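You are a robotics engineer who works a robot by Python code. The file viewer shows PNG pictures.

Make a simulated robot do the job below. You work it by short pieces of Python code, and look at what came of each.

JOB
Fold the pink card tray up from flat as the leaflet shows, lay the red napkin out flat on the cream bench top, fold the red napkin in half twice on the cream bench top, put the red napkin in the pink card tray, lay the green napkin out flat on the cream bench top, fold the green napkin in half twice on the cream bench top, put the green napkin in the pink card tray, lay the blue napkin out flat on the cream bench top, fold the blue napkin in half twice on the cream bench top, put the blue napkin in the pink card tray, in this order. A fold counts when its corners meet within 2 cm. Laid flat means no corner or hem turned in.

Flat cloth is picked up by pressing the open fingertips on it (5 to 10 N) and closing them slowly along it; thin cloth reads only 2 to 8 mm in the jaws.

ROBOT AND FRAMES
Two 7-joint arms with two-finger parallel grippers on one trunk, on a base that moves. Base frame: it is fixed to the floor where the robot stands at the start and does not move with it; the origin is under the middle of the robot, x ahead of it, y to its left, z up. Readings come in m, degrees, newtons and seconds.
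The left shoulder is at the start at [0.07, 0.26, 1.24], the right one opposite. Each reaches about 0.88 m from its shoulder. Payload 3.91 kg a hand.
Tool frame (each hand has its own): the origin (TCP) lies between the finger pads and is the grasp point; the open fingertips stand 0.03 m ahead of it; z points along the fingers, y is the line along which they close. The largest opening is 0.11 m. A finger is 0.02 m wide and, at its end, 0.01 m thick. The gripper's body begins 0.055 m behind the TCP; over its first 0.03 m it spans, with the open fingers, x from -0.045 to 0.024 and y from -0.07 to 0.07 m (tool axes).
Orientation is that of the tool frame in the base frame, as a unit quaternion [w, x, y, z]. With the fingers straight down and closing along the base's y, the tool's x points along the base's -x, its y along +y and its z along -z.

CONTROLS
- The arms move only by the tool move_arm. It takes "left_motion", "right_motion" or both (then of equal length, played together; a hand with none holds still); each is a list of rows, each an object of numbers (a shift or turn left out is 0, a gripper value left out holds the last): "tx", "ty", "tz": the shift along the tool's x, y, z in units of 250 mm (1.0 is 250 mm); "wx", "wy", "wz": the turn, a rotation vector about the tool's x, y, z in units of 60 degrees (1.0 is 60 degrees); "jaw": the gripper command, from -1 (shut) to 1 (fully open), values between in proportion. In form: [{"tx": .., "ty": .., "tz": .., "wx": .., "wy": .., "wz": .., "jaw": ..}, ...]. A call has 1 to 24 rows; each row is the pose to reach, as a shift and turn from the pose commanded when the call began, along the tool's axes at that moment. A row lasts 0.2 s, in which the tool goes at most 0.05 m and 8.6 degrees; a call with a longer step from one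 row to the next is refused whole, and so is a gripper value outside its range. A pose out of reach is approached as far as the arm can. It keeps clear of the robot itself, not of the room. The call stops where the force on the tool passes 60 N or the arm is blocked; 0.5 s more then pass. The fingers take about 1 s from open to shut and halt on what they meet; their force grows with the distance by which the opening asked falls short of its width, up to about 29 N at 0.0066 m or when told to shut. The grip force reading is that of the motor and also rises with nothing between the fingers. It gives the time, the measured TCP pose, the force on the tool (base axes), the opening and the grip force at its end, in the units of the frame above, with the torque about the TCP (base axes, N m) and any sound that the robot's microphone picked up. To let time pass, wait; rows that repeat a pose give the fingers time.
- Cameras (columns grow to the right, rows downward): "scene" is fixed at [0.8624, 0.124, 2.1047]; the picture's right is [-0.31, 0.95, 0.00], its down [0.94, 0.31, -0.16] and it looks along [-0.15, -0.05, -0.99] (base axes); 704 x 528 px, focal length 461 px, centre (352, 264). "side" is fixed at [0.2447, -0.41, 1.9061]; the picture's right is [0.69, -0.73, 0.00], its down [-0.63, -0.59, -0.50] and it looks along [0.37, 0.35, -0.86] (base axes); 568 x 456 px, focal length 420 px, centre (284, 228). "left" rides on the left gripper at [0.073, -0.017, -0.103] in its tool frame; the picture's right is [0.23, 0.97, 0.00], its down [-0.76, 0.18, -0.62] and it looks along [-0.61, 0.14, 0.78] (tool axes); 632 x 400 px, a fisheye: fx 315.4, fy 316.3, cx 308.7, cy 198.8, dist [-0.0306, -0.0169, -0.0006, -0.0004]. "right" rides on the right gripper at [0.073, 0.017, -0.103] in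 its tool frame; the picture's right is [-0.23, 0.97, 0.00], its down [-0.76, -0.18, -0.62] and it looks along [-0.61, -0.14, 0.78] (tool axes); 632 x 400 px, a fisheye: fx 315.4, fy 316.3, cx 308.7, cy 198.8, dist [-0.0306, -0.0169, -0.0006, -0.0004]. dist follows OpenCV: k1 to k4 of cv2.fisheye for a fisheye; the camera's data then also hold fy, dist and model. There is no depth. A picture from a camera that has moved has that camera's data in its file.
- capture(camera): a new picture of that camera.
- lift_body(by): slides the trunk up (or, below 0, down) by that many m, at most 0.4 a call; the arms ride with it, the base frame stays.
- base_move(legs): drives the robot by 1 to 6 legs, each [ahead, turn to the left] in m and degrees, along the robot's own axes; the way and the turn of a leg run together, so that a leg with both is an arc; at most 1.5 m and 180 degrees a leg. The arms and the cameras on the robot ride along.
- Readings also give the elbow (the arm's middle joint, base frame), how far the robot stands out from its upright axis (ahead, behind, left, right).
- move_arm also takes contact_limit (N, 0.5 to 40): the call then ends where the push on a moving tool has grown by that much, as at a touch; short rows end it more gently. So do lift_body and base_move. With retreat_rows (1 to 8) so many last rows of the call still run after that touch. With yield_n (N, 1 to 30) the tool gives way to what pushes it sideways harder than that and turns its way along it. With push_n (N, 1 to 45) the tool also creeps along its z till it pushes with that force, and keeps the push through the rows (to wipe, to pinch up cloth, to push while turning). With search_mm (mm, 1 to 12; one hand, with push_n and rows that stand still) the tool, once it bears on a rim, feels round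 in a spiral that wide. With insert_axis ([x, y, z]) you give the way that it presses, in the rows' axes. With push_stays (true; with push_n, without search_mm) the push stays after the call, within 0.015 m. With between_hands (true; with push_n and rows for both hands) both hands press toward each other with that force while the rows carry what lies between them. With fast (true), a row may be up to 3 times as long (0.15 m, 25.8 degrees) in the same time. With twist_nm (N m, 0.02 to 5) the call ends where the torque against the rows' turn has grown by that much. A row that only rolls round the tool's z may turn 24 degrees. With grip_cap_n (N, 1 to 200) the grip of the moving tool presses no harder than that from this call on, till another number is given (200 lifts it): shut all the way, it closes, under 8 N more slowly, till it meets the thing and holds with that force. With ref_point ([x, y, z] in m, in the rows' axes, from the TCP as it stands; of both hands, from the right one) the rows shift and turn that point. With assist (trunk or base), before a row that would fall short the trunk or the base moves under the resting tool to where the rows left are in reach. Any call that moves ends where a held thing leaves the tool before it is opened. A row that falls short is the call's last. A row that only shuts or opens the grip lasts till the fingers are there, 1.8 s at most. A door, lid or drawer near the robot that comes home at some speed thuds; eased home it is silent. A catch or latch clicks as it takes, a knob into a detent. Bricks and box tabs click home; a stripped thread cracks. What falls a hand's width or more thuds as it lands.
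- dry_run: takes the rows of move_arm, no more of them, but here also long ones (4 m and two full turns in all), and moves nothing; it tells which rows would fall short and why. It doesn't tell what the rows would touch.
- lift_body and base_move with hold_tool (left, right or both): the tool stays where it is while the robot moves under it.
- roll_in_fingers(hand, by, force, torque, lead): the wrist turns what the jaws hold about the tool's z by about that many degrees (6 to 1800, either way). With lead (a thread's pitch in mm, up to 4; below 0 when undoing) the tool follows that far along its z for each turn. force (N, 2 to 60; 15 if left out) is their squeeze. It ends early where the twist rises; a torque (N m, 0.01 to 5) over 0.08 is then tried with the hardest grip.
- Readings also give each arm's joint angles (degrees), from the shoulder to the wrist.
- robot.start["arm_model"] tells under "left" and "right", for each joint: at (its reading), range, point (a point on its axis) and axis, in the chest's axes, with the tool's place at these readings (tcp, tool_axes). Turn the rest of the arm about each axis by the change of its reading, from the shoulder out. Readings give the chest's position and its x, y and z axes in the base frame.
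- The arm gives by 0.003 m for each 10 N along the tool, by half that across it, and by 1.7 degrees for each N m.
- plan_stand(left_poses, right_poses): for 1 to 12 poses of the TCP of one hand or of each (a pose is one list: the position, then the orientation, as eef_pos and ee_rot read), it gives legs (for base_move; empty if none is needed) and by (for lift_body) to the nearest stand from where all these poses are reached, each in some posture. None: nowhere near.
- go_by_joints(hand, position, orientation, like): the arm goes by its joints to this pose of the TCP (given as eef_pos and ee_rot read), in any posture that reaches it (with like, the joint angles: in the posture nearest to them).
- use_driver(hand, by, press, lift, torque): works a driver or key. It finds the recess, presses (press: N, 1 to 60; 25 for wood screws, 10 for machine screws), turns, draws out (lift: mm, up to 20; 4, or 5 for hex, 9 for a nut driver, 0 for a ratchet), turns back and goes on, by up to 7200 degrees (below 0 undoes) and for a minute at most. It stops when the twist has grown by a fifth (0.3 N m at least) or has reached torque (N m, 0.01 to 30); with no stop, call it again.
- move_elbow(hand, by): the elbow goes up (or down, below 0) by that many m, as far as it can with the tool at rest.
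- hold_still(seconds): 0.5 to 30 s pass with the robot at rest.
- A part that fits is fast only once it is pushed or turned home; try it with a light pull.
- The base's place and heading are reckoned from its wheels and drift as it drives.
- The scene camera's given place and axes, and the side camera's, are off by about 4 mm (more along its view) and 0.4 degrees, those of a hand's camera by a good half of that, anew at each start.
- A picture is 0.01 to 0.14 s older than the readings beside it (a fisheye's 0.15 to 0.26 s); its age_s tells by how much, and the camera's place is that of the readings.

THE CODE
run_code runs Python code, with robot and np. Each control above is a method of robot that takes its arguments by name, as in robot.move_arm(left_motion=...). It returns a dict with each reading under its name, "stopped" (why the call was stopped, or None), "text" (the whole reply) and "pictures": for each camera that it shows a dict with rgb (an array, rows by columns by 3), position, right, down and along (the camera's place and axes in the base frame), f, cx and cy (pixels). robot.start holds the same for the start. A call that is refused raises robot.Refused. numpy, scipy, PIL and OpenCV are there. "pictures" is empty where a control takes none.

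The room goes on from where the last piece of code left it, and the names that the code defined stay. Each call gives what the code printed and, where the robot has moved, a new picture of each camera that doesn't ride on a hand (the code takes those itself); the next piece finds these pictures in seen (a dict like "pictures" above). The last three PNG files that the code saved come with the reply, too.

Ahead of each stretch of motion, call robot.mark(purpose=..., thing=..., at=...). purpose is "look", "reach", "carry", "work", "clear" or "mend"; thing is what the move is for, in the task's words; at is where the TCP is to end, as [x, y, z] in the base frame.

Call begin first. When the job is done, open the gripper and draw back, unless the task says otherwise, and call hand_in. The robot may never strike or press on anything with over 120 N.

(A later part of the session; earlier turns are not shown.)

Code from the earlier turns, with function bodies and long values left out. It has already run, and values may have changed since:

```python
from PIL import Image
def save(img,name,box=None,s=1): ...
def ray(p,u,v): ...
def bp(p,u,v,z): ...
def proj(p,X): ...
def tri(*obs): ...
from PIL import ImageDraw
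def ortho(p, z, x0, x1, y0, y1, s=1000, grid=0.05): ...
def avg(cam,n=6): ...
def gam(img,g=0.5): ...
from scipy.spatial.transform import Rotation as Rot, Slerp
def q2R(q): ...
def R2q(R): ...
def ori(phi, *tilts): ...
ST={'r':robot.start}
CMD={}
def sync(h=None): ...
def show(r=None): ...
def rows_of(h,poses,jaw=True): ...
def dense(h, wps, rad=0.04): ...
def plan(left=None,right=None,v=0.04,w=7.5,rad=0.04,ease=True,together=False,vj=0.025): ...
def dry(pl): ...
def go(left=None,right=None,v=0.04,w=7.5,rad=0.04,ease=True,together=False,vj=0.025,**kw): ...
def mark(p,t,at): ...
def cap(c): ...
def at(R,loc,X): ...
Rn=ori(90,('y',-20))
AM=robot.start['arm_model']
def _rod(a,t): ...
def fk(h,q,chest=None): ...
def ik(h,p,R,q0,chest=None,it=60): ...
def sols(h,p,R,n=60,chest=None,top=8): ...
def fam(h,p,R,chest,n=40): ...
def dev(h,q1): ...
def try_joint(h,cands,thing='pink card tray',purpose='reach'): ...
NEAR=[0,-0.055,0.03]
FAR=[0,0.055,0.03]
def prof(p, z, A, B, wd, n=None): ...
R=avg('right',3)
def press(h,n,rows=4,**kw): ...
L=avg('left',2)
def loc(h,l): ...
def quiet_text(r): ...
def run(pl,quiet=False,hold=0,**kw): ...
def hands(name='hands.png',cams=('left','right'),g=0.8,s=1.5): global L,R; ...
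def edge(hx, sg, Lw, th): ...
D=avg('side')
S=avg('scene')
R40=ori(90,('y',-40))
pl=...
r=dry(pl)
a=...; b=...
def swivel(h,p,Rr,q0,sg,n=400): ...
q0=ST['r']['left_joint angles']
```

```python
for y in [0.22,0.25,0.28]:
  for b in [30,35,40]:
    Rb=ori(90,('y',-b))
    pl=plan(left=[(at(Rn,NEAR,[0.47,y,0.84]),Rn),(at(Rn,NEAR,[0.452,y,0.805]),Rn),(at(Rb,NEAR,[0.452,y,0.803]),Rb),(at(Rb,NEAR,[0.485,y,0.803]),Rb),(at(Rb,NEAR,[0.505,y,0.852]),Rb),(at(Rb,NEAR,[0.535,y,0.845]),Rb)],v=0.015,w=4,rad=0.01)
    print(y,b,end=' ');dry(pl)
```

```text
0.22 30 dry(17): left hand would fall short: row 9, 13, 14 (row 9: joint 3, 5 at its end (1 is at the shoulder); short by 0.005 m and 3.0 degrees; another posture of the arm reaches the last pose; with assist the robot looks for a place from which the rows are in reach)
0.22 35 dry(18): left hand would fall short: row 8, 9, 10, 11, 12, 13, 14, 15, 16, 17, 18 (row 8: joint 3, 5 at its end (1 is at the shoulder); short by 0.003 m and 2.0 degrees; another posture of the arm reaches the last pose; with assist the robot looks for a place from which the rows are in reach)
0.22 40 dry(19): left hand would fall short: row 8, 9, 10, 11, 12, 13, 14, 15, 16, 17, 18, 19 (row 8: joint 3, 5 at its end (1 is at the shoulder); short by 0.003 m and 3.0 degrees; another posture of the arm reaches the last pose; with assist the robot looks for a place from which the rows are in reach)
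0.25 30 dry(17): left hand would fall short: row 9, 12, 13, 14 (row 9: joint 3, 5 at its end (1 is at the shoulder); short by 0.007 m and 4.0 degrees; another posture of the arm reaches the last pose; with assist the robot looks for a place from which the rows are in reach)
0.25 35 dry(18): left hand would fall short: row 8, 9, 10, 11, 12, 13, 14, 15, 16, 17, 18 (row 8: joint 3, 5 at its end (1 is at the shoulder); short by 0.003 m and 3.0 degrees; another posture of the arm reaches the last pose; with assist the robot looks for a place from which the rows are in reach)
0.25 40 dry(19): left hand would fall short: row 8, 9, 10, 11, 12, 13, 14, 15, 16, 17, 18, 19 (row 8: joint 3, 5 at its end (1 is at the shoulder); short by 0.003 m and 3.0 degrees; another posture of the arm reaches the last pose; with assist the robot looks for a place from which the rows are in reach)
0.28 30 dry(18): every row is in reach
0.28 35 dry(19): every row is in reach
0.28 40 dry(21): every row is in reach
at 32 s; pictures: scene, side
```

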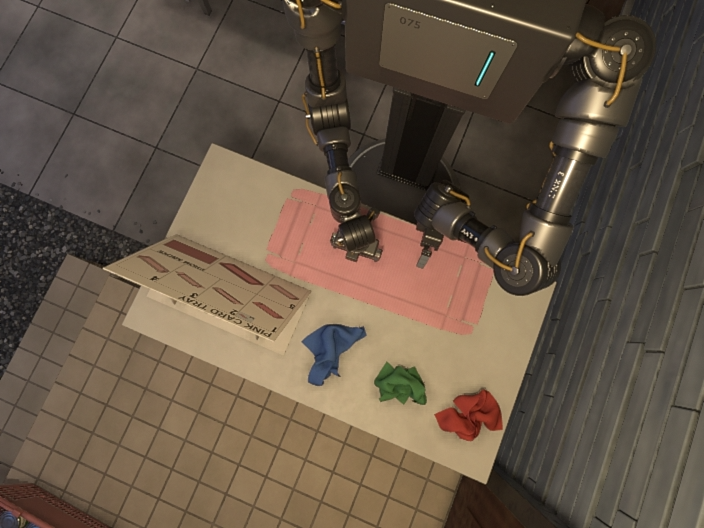

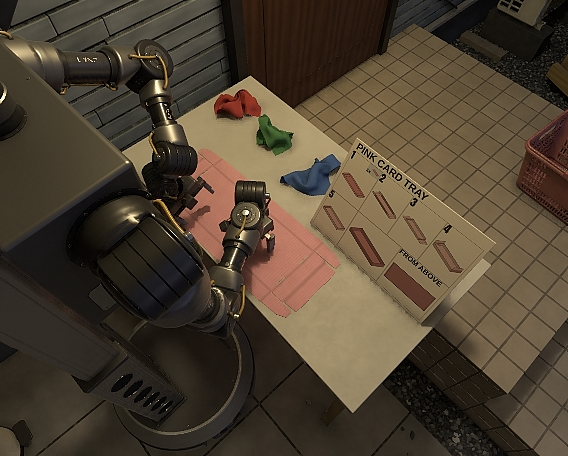

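```python
YL=0.20
wp=[(at(Rn,NEAR,[0.47,0.28,0.84]),Rn),(at(Rn,NEAR,[0.452,0.285,0.805]),Rn),(at(R40,NEAR,[0.452,0.28,0.803]),R40),(at(R40,NEAR,[0.452,YL,0.803]),R40)]
r=dry(plan(left=wp+[(at(R40,NEAR,[0.485,YL,0.803]),),(at(R40,NEAR,[0.505,YL,0.852]),),(at(R40,NEAR,[0.535,YL,0.845]),)],v=0.02,w=4,rad=0.01))
if 'every row' in r['text']:
    mark('mend','pink card tray',wp[-1][0]); go(left=wp,v=0.02,w=4,rad=0.015)
    sync('right'); p=CMD['right'][0]+[-0.027,0,0]
    mark('mend','pink card tray',p)
    go(right=[(p,)],v=0.01,push_n=12,push_stays=True)
    hands()
    a=ortho(L,0.821,0.44,0.78,-0.25,0.5,1600);b=ortho(R,0.821,0.44,0.78,-0.25,0.5,1600)
    Image.fromarray(np.vstack([np.array(a),np.array(b)])).save('o2.png')
```

```text
dry(21): every row is in reach
t 35.6 stopped None {}
left [0.4763 0.1986 0.8608] z [ 0.649 -0.002 -0.761] phi 89.9 F [0.9, -0.7, -0.1] w 0.11 g 0.0 
    q [29.7, 12.6, -107.1, 104.7, -66.0, -105.1, 83.1] el [0.4775, 0.4315, 1.0894]
right [0.6204 0.0564 0.851 ] z [ 0.01   0.002 -1.   ] phi 179.5 F [1.4, 1.1, 17.1] w 0.11 g 0.3 
    q [5.6, -3.8, -28.5, 87.6, -11.7, -94.0, 39.8] el [0.3521, -0.104, 1.0479]
t 37.0 stopped None {}
left [0.4768 0.1985 0.8609] z [ 0.649 -0.005 -0.761] phi 89.7 F [-0.1, -0.7, 0.2] w 0.11 g 0.1 
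    q [29.7, 12.7, -107.1, 104.8, -66.0, -105.1, 83.2] el [0.4775, 0.4315, 1.0894]
right [0.5943 0.0563 0.8516] z [ 0.008 -0.    -1.   ] phi 179.9 F [3.1, -0.2, 11.7] w 0.11 g 0.1 
    q [2.4, -2.2, -30.6, 92.0, -11.3, -94.8, 41.1] el [0.3306, -0.1098, 1.0443]
at 37 s; pictures: scene, side, hands.png, o2.png
```

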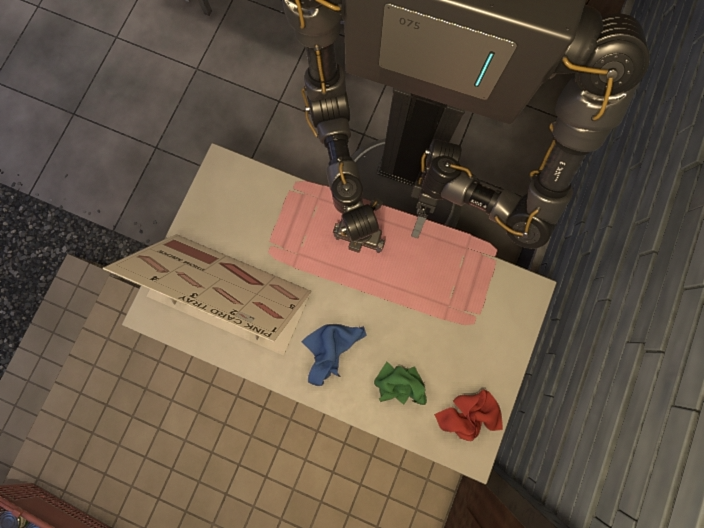

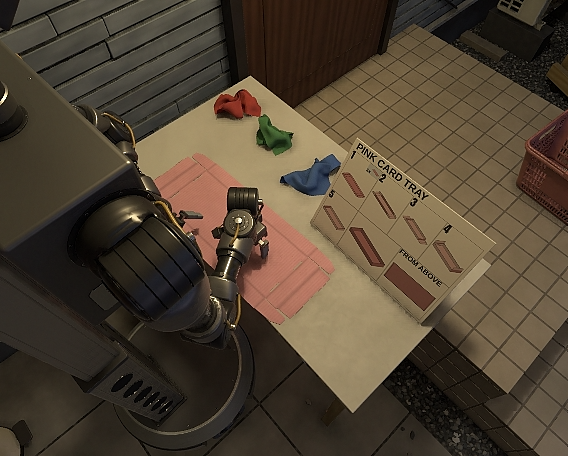

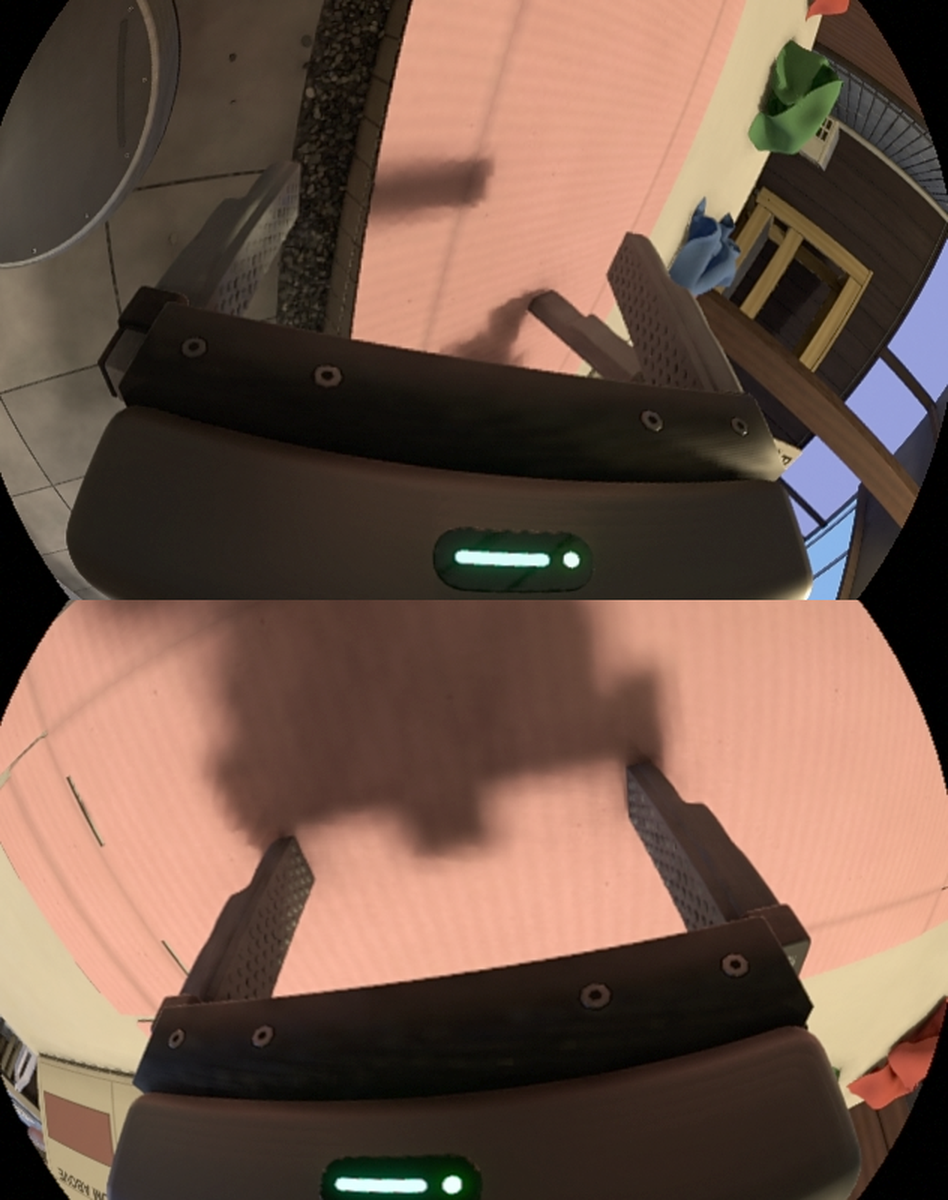

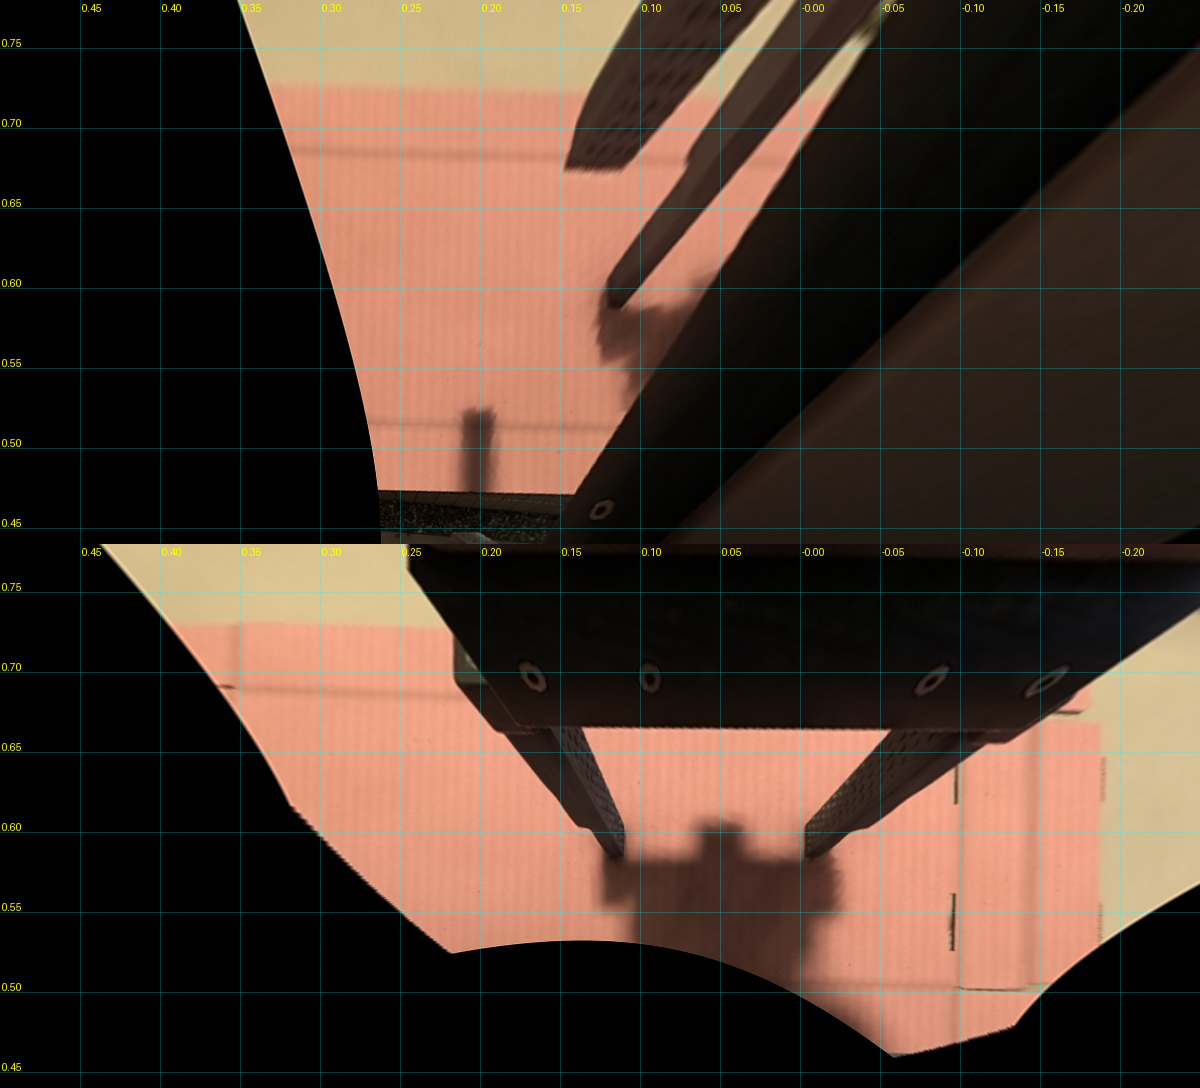

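```python
mark('work','pink card tray',CMD['right'][0]);press('right',30,rows=3,push_stays=True)
HX=0.514
def tipn(th,s):
    e=edge(HX,-1,0.042,th)+s*np.array([0.643,-0.766]); return (at(R40,NEAR,[e[0],YL,e[1]]),)
mark('work','pink card tray',tipn(45,0.017)[0])
go(left=[(at(R40,NEAR,[0.48,YL,0.803]),),tipn(0,0.02),tipn(10,0.02),tipn(20,0.02)],v=0.012,rad=0.004,hold=1)
go(left=[tipn(32,0.019),tipn(45,0.017)],v=0.01,rad=0.004,hold=1)
hands()
```

```text
t 39.4 stopped None {}
left [0.5076 0.2001 0.875 ] z [ 0.643 -0.001 -0.766] phi 89.8 F [-6.7, 0.3, -7.3] w 0.11 g 0.6 
    q [31.8, 14.6, -102.3, 106.9, -66.3, -102.0, 78.4] el [0.4896, 0.4389, 1.1017]
right [0.5946 0.0566 0.8513] z [ 0.014 -0.    -1.   ] phi 179.8 F [4.8, -0.3, 29.5] w 0.1098 g 0.2 
    q [2.5, -2.2, -30.7, 91.7, -11.2, -94.5, 41.2] el [0.3327, -0.1114, 1.0422]
t 40.5 stopped None {}
left [0.5159 0.1994 0.8932] z [ 0.649 -0.002 -0.761] phi 89.9 F [-2.2, -0.5, -6.1] w 0.11 g 0.0 
    q [30.1, 16.6, -97.1, 110.4, -65.0, -103.3, 72.1] el [0.4846, 0.4553, 1.0998]
right [0.5947 0.0566 0.8513] z [ 0.01 -0.   -1.  ] phi 179.8 F [3.8, -1.3, 29.7] w 0.1098 g 0.1 
    q [2.5, -2.2, -30.7, 91.7, -11.2, -94.5, 41.2] el [0.3327, -0.1114, 1.0422]
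at 41 s; pictures: scene, side, hands.png
```

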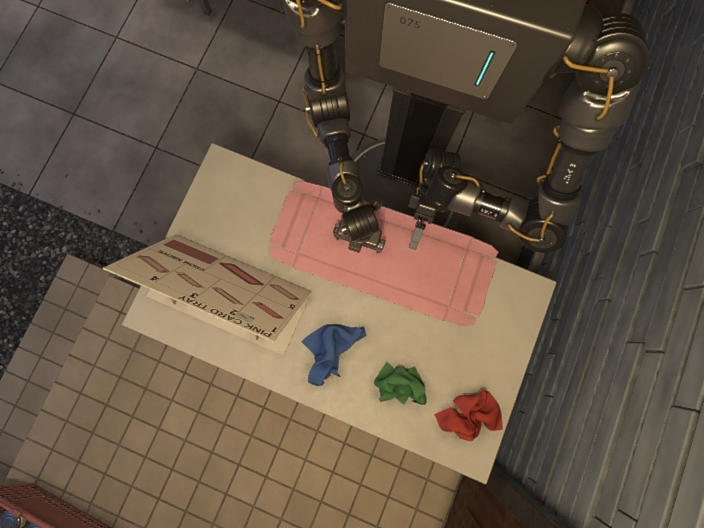

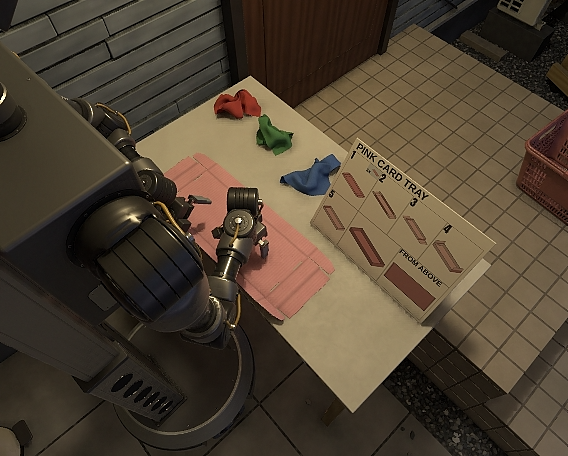

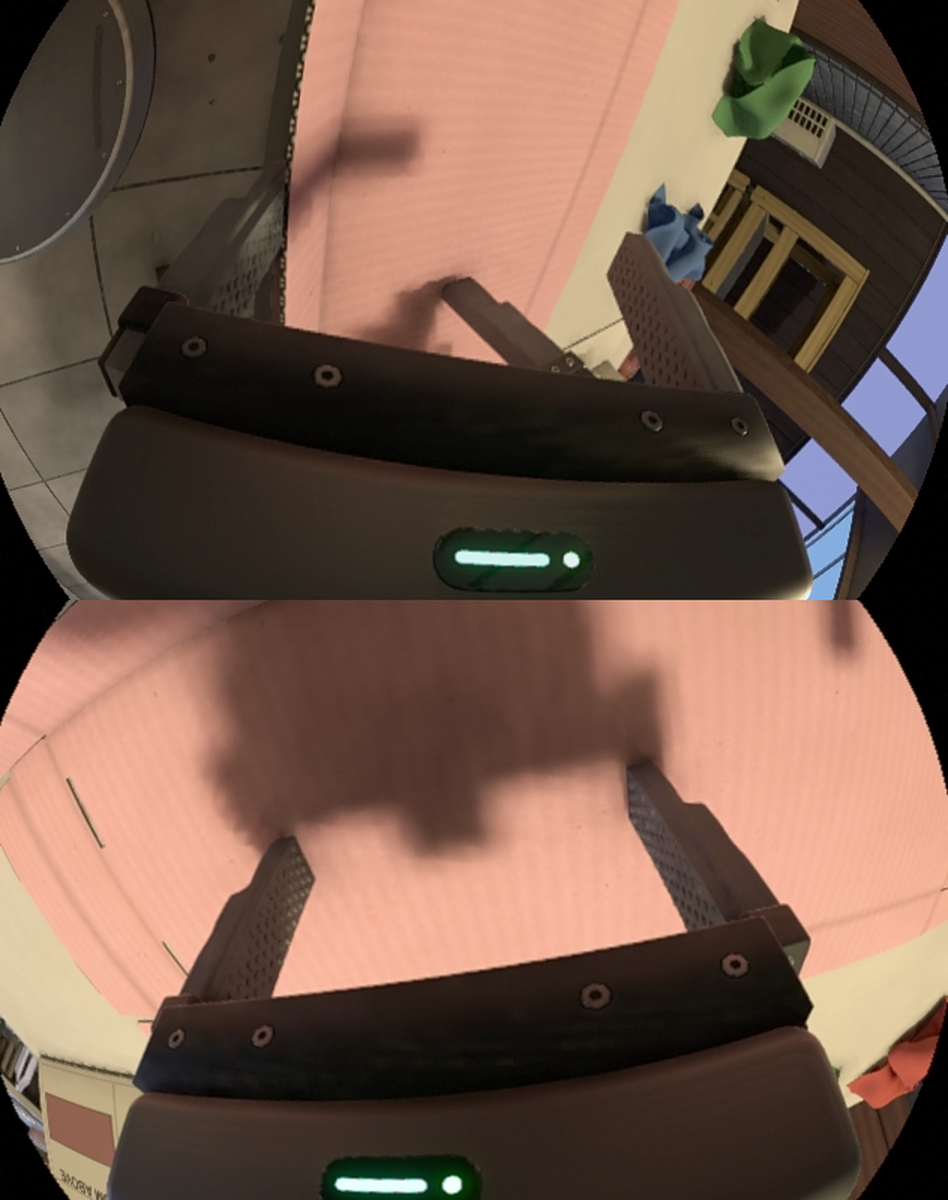

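```python
def tipr(th,r):
    e=edge(HX,-1,r,th); return (at(R40,NEAR,[e[0],YL,e[1]]),)
mark('work','pink card tray',tipr(130,0.033)[0])
go(left=[tipr(58,0.029),tipr(75,0.032),tipr(95,0.033),tipr(115,0.033),tipr(130,0.033)],v=0.01,rad=0.004,hold=2)
print(loc('left',NEAR));hands('h1.png',('left',))
go(left=[tipr(110,0.034),tipr(90,0.035)],v=0.01,rad=0.004,hold=2)
print(loc('left',NEAR));hands()
```

```text
t 42.4 stopped None {}
left [0.5553 0.1994 0.9074] z [ 0.638 -0.006 -0.77 ] phi 89.6 F [-6.4, 1.1, 0.2] w 0.11 g 0.1 
    q [32.5, 18.0, -91.7, 111.2, -64.5, -98.3, 66.3] el [0.4956, 0.4643, 1.1081]
right [0.5943 0.057  0.8515] z [ 0.016 -0.    -1.   ] phi 179.4 F [7.2, -0.8, 30.5] w 0.1098 g 0.0 
    q [2.7, -2.1, -30.9, 91.6, -11.0, -94.3, 41.5] el [0.331, -0.1096, 1.0431]
[0.5321 0.1994 0.8492]
t 43.7 stopped None {}
left [0.5355 0.1992 0.917 ] z [ 0.644 -0.004 -0.765] phi 89.8 F [-2.6, 0.2, -0.4] w 0.11 g 0.0 
    q [27.9, 18.6, -88.6, 114.1, -64.5, -103.1, 63.3] el [0.4713, 0.4688, 1.0955]
right [0.5943 0.057  0.8515] z [ 0.014 -0.    -1.   ] phi 179.4 F [6.0, 0.2, 31.7] w 0.1098 g 0.1 
    q [2.6, -2.2, -30.9, 91.6, -11.0, -94.3, 41.5] el [0.333, -0.111, 1.0457]
[0.5128 0.1991 0.8586]
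at 44 s; pictures: scene, side, h1.png, hands.png
```

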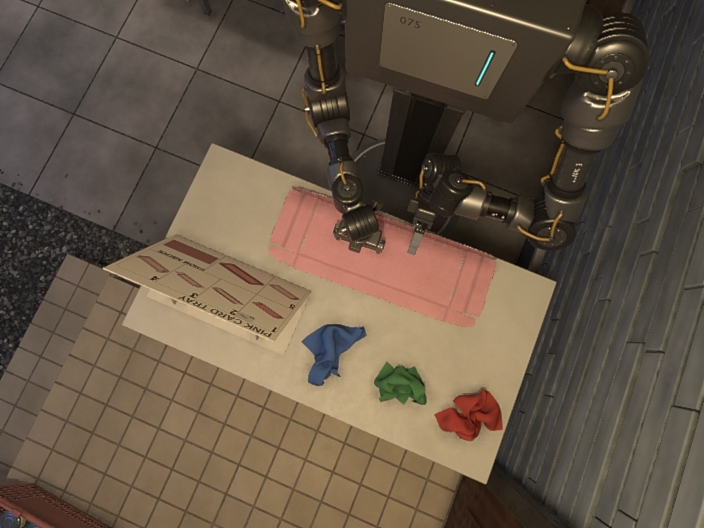

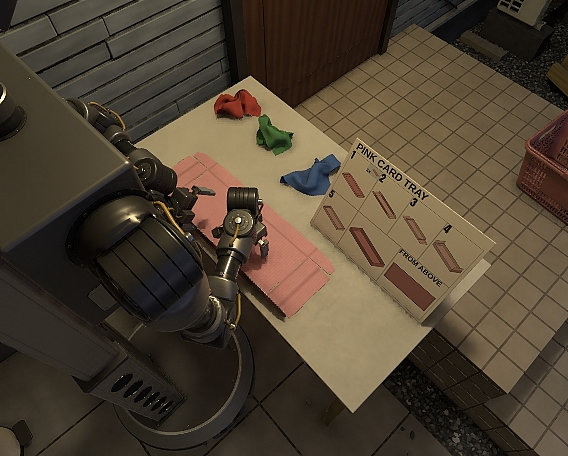

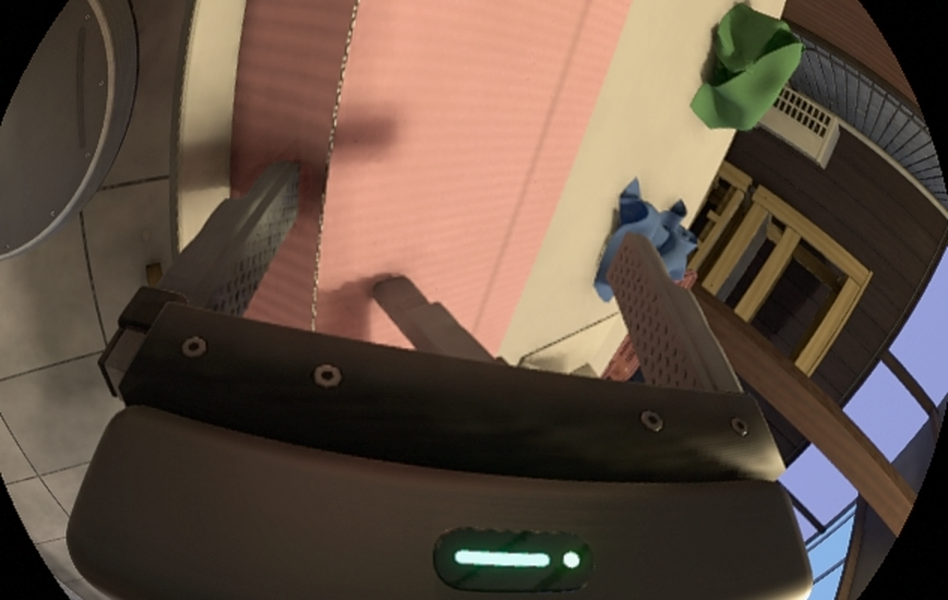

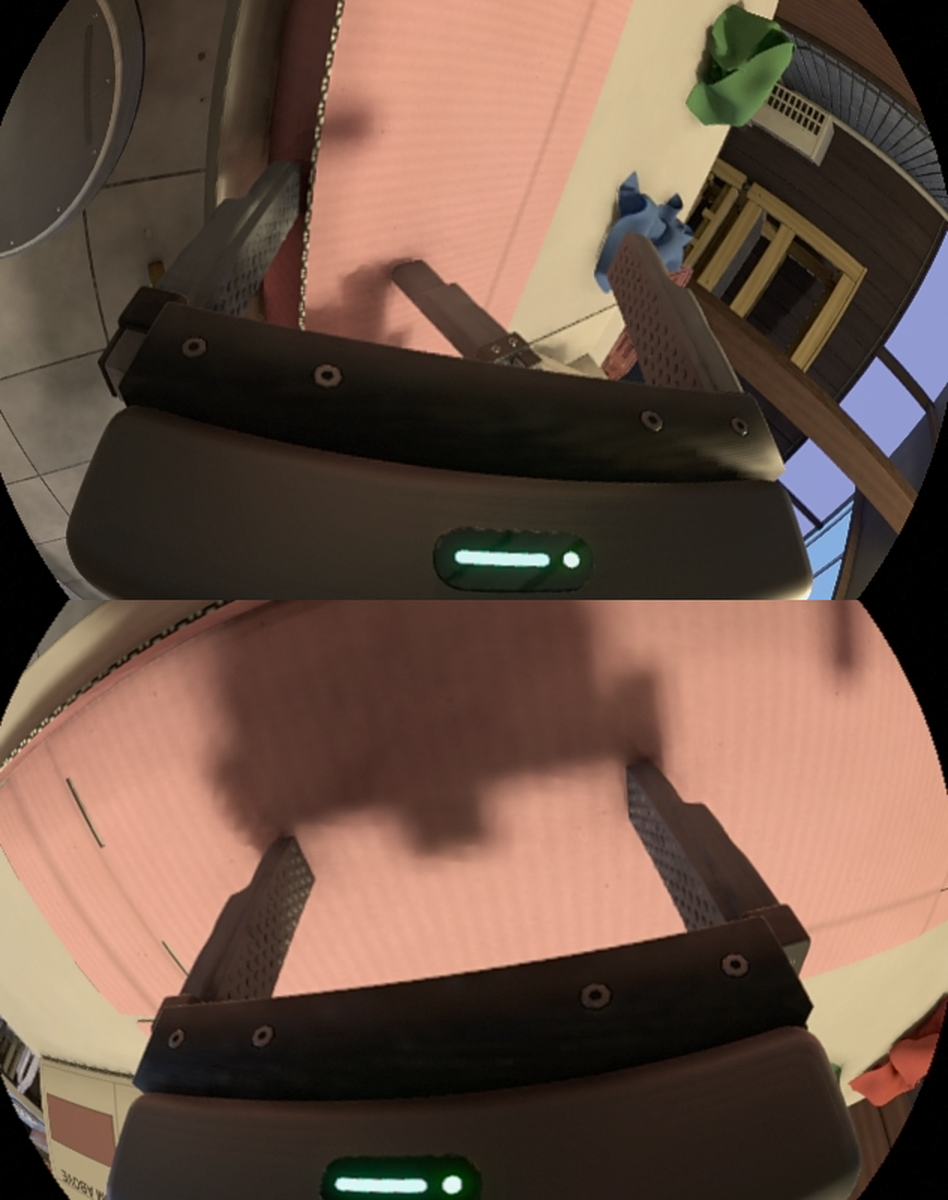

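```python
def overlay(p,lines,name,s=2,g=0.8,box=None):
    im=Image.fromarray(gam(p['rgb'],g)); im=im.resize((im.width*s,im.height*s),Image.LANCZOS); d=ImageDraw.Draw(im)
    for A,B,c in lines:
        X=np.linspace(A,B,30); uv=proj(p,X)*s
        for u,v in uv: 
            if 0<=u<im.width and 0<=v<im.height: d.ellipse([u-1,v-1,u+1,v+1],fill=c)
    if box: im=im.crop([b*s for b in box])
    if name: im.save(name)
    return im
for y in [0.12,0.25]:
    s,c=prof(L,0.8205,[0.67,y],[0.705,y],0.008); print('far crease',0.67+s[np.argmin(c[:,0])])
# outer foot and top edge of the wall, from the picture
for uv in [(277/1.5,20/1.5),(268/1.5,140/1.5)]: print('foot',bp(L,*uv,0.8205))
for uv in [(337/1.5,20/1.5),(305/1.5,300/1.5)]: print('top',bp(L,*uv,0.8625))
print(ST['r']['text'])
```

```text
far crease 0.6852173913043478
far crease 0.6897826086956522
foot [0.514  0.2502 0.8205]
foot [0.5151 0.2025 0.8205]
top [0.5171 0.2556 0.8625]
top [0.515  0.155  0.8625]
time: 43.7
left_eef_pos: [0.5355, 0.1992, 0.917]
left_ee_rot: [0.244, 0.665, 0.664, 0.241]
left_contact_force: [-2.6, 0.2, -0.4]
left_mean force: [-2.68, 0.47, 0.57]
left_wrist_torque: [0.03, 0.11, -0.01]
left_width: 0.11
left_finger_force: 0.0
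left_joint angles: [27.9, 18.6, -88.6, 114.1, -64.5, -103.1, 63.3]
left_elbow: [0.4713, 0.4688, 1.0955]
right_eef_pos: [0.5943, 0.057, 0.8515]
right_ee_rot: [0.007, 0.005, 1.0, 0.0]
right_contact_force: [6.0, 0.2, 31.7]
right_mean force: [5.27, 0.02, 30.7]
right_still pressing with: 30
right_wrist_torque: [-0.3, 0.02, -0.11]
right_width: 0.1098
right_finger_force: 0.1
right_joint angles: [2.6, -2.2, -30.9, 91.6, -11.0, -94.3, 41.5]
right_elbow: [0.333, -0.111, 1.0457]
left joints allow a turn about the tool's z of: [40.0, -120.0]
trunk travel left (down, up): [-0.931, 0.009]
robot x, y, heading: [0.2231, 0.1197, -1.0]
stands out: [0.426, 0.284, 0.408, 0.323]
chest position: [0.2208, 0.1202, 1.4206]
chest axes: [[0.9999, -0.0169, 0.0015], [0.0169, 0.9999, -0.0005], [-0.0015, 0.0005, 1.0]]
at 44 s; pictures: none, as the robot has not moved
```

```python
HX=0.517
def tipr(th,r,b=40):
    e=edge(HX,-1,r,th); Rb=ori(90,('y',-b)); return (at(Rb,NEAR,[e[0],YL,e[1]]),Rb)
wp=[tipr(110,0.034,37),tipr(130,0.035,33),tipr(150,0.036,29),tipr(167,0.037,25)]
back=[tipr(145,0.036,25),tipr(120,0.036,25),tipr(95,0.036,25)]
r=dry(plan(left=wp+back,v=0.01,rad=0.004))
if 'every row' in r['text']:
    mark('work','pink card tray',wp[-1][0])
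    go(left=wp,v=0.012,rad=0.004,hold=2)
    print(loc('left',NEAR),ST['r']['left_mean force']);hands('h1.png',('left',))
    go(left=back,v=0.014,rad=0.004,hold=2)
    print(loc('left',NEAR),ST['r']['left_mean force']);hands()
```

```text
dry(13): every row is in reach
t 46.2 stopped None {}
left [0.5873 0.1989 0.8824] z [ 0.395 -0.012 -0.919] phi 89.9 F [-7.0, -3.3, 12.5] w 0.11 g 0.0 
    q [24.0, 17.6, -65.6, 103.2, -70.5, -81.5, 48.1] el [0.4612, 0.4651, 1.088]
right [0.5942 0.057  0.8515] z [ 0.016 -0.    -1.   ] phi 179.4 F [6.6, -0.8, 30.0] w 0.1098 g 0.1 
    q [2.8, -2.2, -31.0, 91.4, -11.0, -94.3, 41.5] el [0.3309, -0.1122, 1.044]
[0.5486 0.1983 0.8331] [-5.16, -3.66, 26.43]
t 47.9 stopped None {}
left [0.5553 0.1998 0.9095] z [ 0.43  -0.003 -0.903] phi 89.8 F [-0.9, 0.3, -0.2] w 0.11 g 0.1 
    q [9.9, 15.7, -51.8, 112.7, -66.7, -93.1, 30.8] el [0.3801, 0.4572, 1.0597]
right [0.5943 0.057  0.8515] z [ 0.014 -0.    -1.   ] phi 179.4 F [5.0, -2.0, 30.7] w 0.1098 g 0.0 
    q [2.7, -2.2, -30.9, 91.6, -11.0, -94.5, 41.5] el [0.3333, -0.1096, 1.0462]
[0.5186 0.1998 0.8588] [-0.8, -0.05, 0.77]
at 48 s; pictures: scene, side, h1.png, hands.png
```

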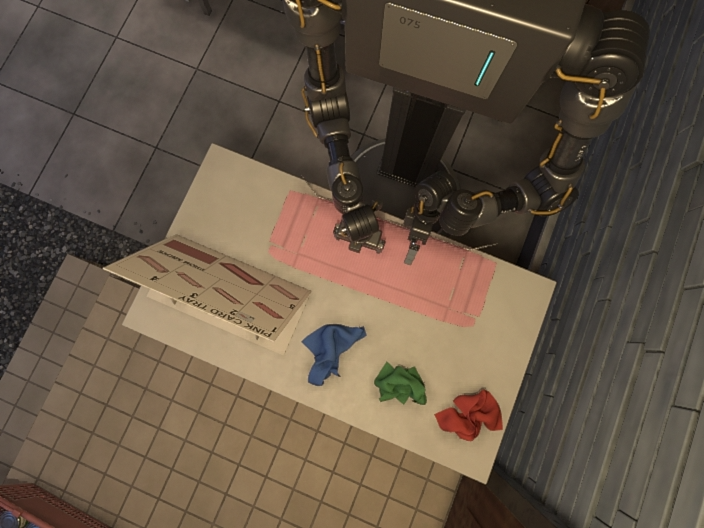

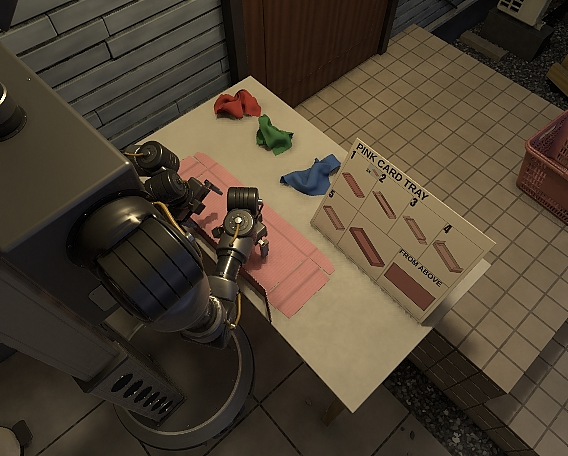

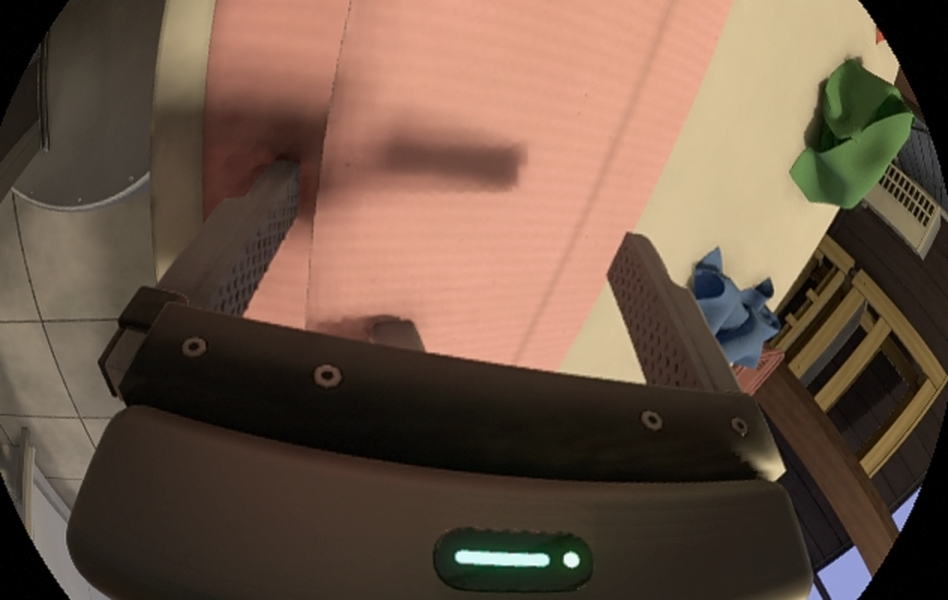

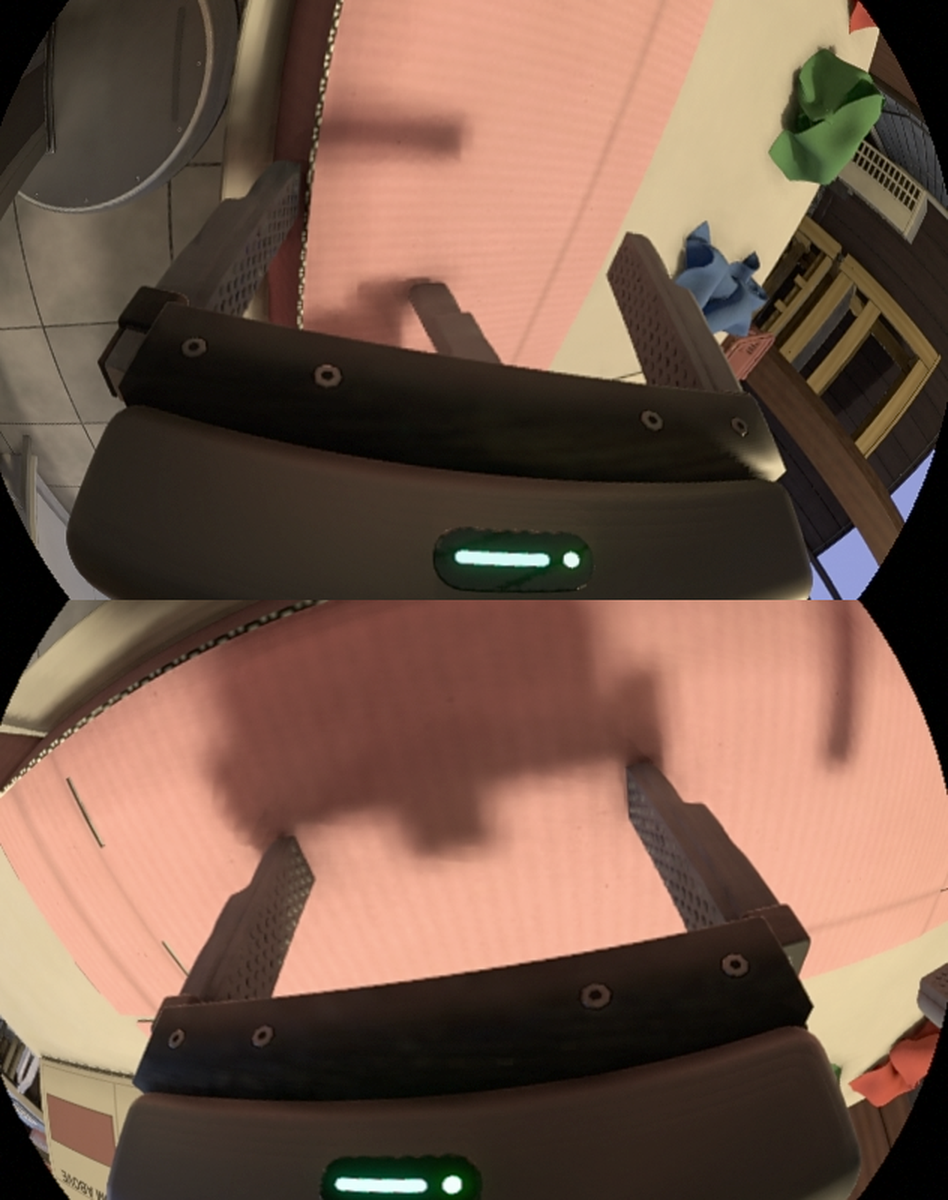

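```python
S=avg('scene');D=avg('side')
save(S['rgb'],'tray.png',(255,160,520,340),5)
save(D['rgb'],'tray2.png',(140,140,350,340),5)
```

```text
at 48 s; pictures: tray.png, tray2.png
```

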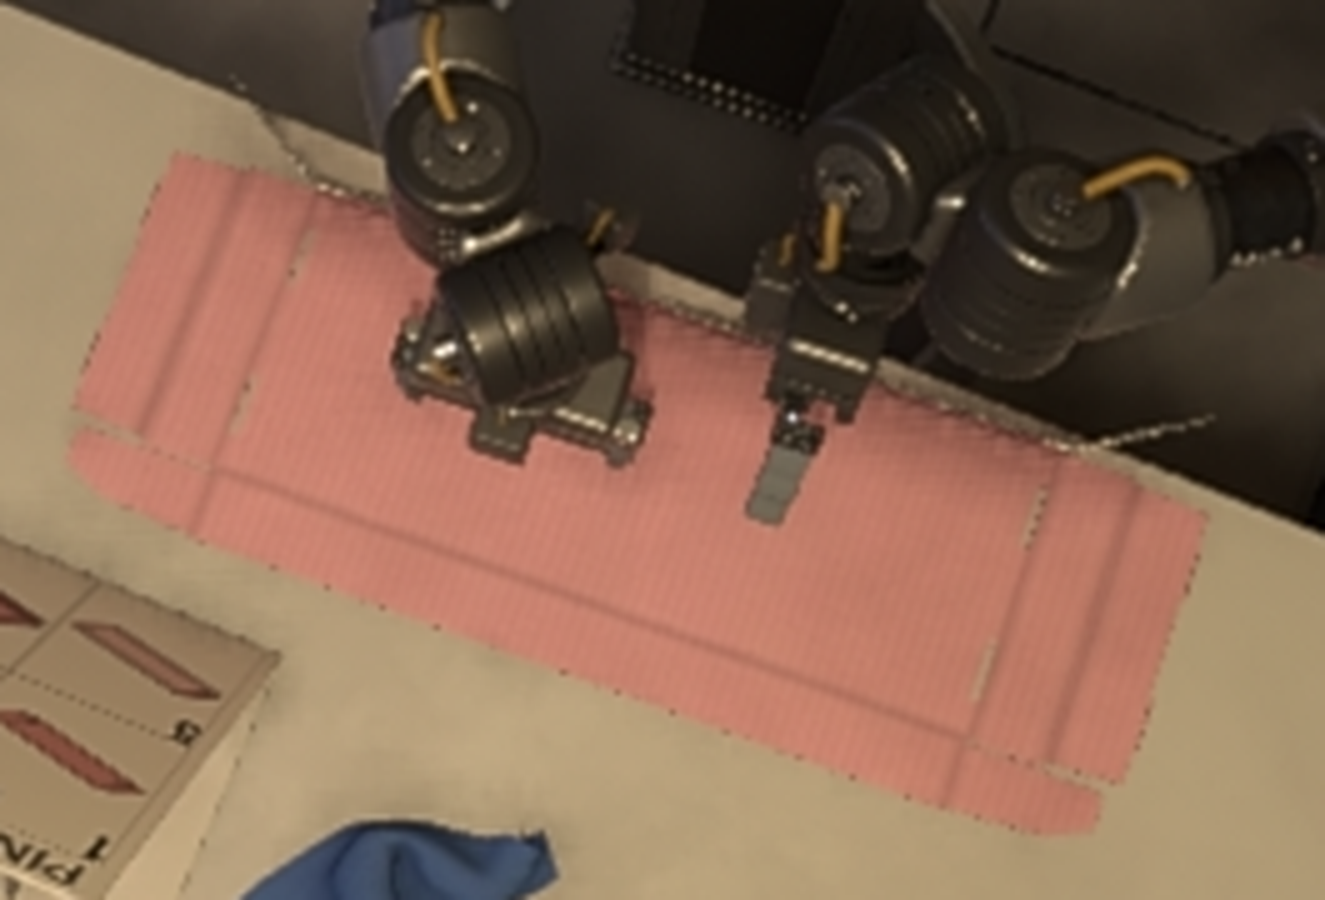

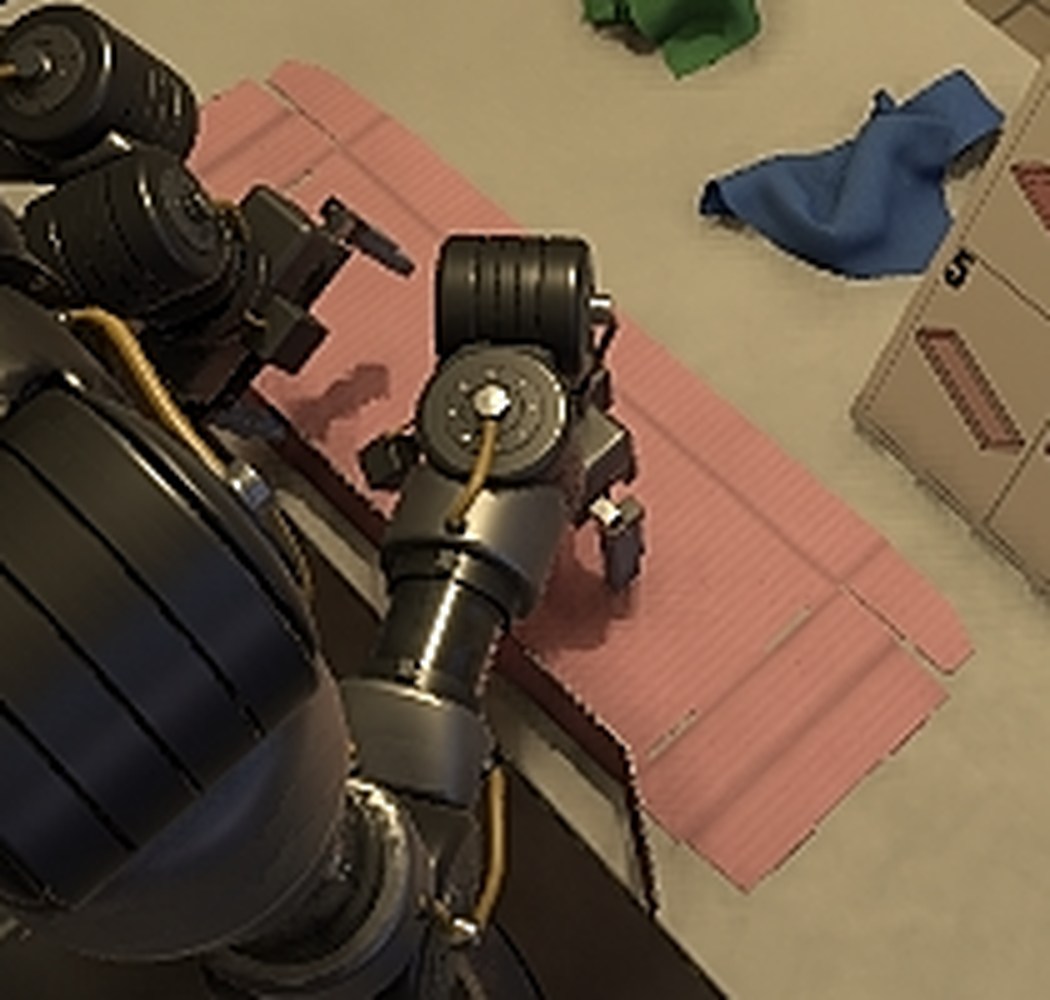

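```python
Rf=ori(90,('y',4));YF=0.195
def fp(x,z,Rr=None,y=None,w=0.11):
    Rr=Rr or Rf; return (at(Rr,[0,w/2,0.03],[x,y or YF,z]),Rr,w)
Rb=ori(90,('y',-22))
wp=[(at(Rb,NEAR,[0.513,YL,0.878]),Rb),fp(0.70,0.885,ori(90,('y',-5))),fp(0.739,0.86),fp(0.739,0.828)]
r=dry(plan(left=wp+[fp(0.73,0.82),fp(0.725,0.845),fp(0.69,0.855),fp(0.655,0.832,ori(90,('y',15)))],v=0.02,w=5,rad=0.02))
if 'every row' in r['text']:
    mark('reach','pink card tray',wp[-1][0])
    go(left=wp,v=0.03,w=6,rad=0.02,quiet=True)
    go(left=[fp(0.739,0.812)],v=0.002,ease=False,contact_limit=3)
    print(loc('left',FAR),loc('left',NEAR));hands()
```

```text
dry(16): every row is in reach
  >> stopped in row 7 (left hand): the force on the tool changed by as much as was asked; the commanded pose now lies on the row's line, as far along as the tool got
t 52.8 stopped stopped in row 7 (left hand): the force on the tool changed by as much as was asked; the commanded pose now lies on the row's line, as far along as the tool got {}
left [0.6869 0.1929 0.8542] z [-0.061  0.001 -0.998] phi 89.8 F [-0.6, 1.0, -0.2] w 0.11 g 0.1 
    q [14.4, -7.4, -18.8, 75.4, -11.7, -94.7, -57.4] el [0.4161, 0.319, 1.066]
right [0.5942 0.057  0.8515] z [ 0.012 -0.    -1.   ] phi 179.5 F [4.3, -1.2, 29.1] w 0.1098 g 0.1 
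    q [2.6, -2.2, -30.9, 91.6, -11.0, -94.5, 41.4] el [0.3333, -0.1096, 1.0462]
[0.74   0.1928 0.8209] [0.6302 0.1931 0.8276]
at 53 s; pictures: scene, side, hands.png
```

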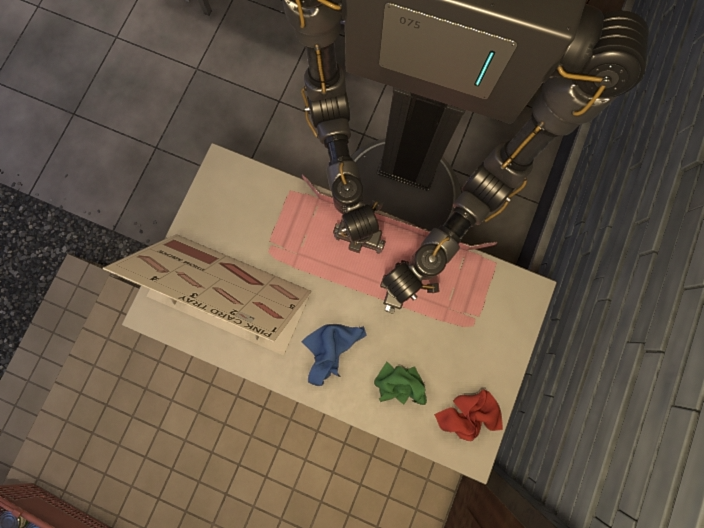

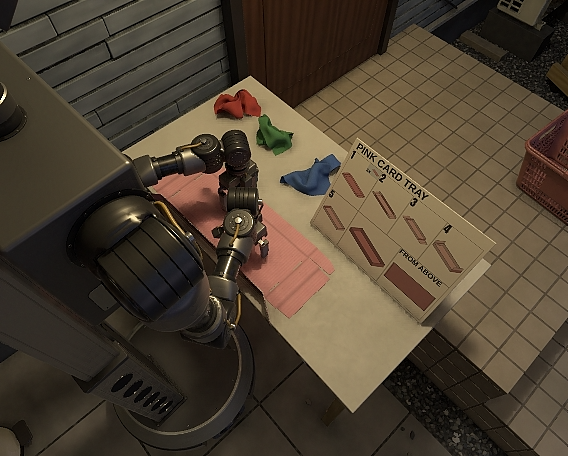

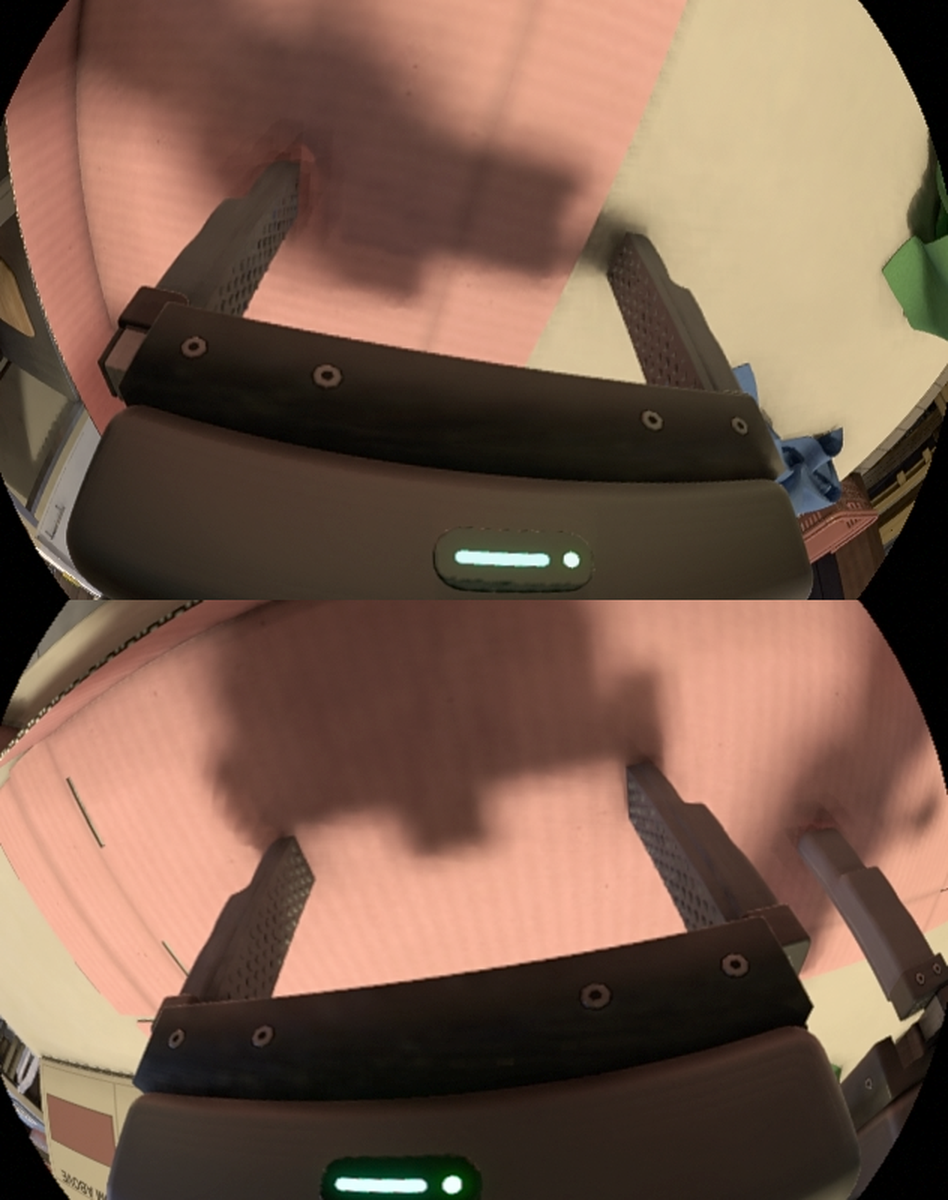

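```python
for y in [0.195,0.23]:
    s,c=prof(L,0.8205,[0.715,y],[0.737,y],0.006); print('edge',0.715+s[np.argmax(np.diff(c[:,1]/c[:,0]))])
    s,c=prof(L,0.8215,[0.675,y+0.02],[0.70,y+0.02],0.006); print('crease',0.675+s[np.argmin(c[:,0])])
for uv in [(76/1.5,120/1.5),(80/1.5,220/1.5)]: print('near foot',bp(L,*uv,0.8215))
for uv in [(6/1.5,120/1.5),(33/1.5,270/1.5)]: print('near top',bp(L,*uv,0.8625),bp(L,*uv,0.860))
mark('work','pink card tray',CMD['right'][0]);press('right',42,rows=3,push_stays=True)
mark('work','pink card tray',fp(0.726,0.819)[0])
go(left=[fp(0.737,0.819),fp(0.7265,0.819)],v=0.003,rad=0.001,hold=2)
print(loc('left',FAR),ST['r']['left_mean force'])
```

```text
edge 0.7275
crease 0.6862244897959183
edge 0.728
crease 0.6877551020408164
near foot [0.5186 0.2087 0.8215]
near foot [0.5114 0.1586 0.8215]
near top [0.5174 0.2264 0.8625] [0.5132 0.2253 0.86  ]
near top [0.5164 0.1606 0.8625] [0.5122 0.1578 0.86  ]
t 55.5 stopped None {}
left [0.674  0.1965 0.855 ] z [-0.062 -0.006 -0.998] phi 89.8 F [4.3, -0.2, 2.3] w 0.11 g 0.1 
    q [12.3, -7.1, -18.5, 78.1, -12.1, -95.4, -57.5] el [0.407, 0.3216, 1.0614]
right [0.5942 0.057  0.8514] z [ 0.012 -0.    -1.   ] phi 179.4 F [2.3, -3.6, 41.2] w 0.1098 g 0.1 
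    q [2.7, -2.3, -30.8, 91.4, -11.0, -94.4, 41.4] el [0.3303, -0.1089, 1.0479]
[0.727  0.1962 0.8216] [4.96, 0.72, 2.45]
at 56 s; pictures: scene, side
```

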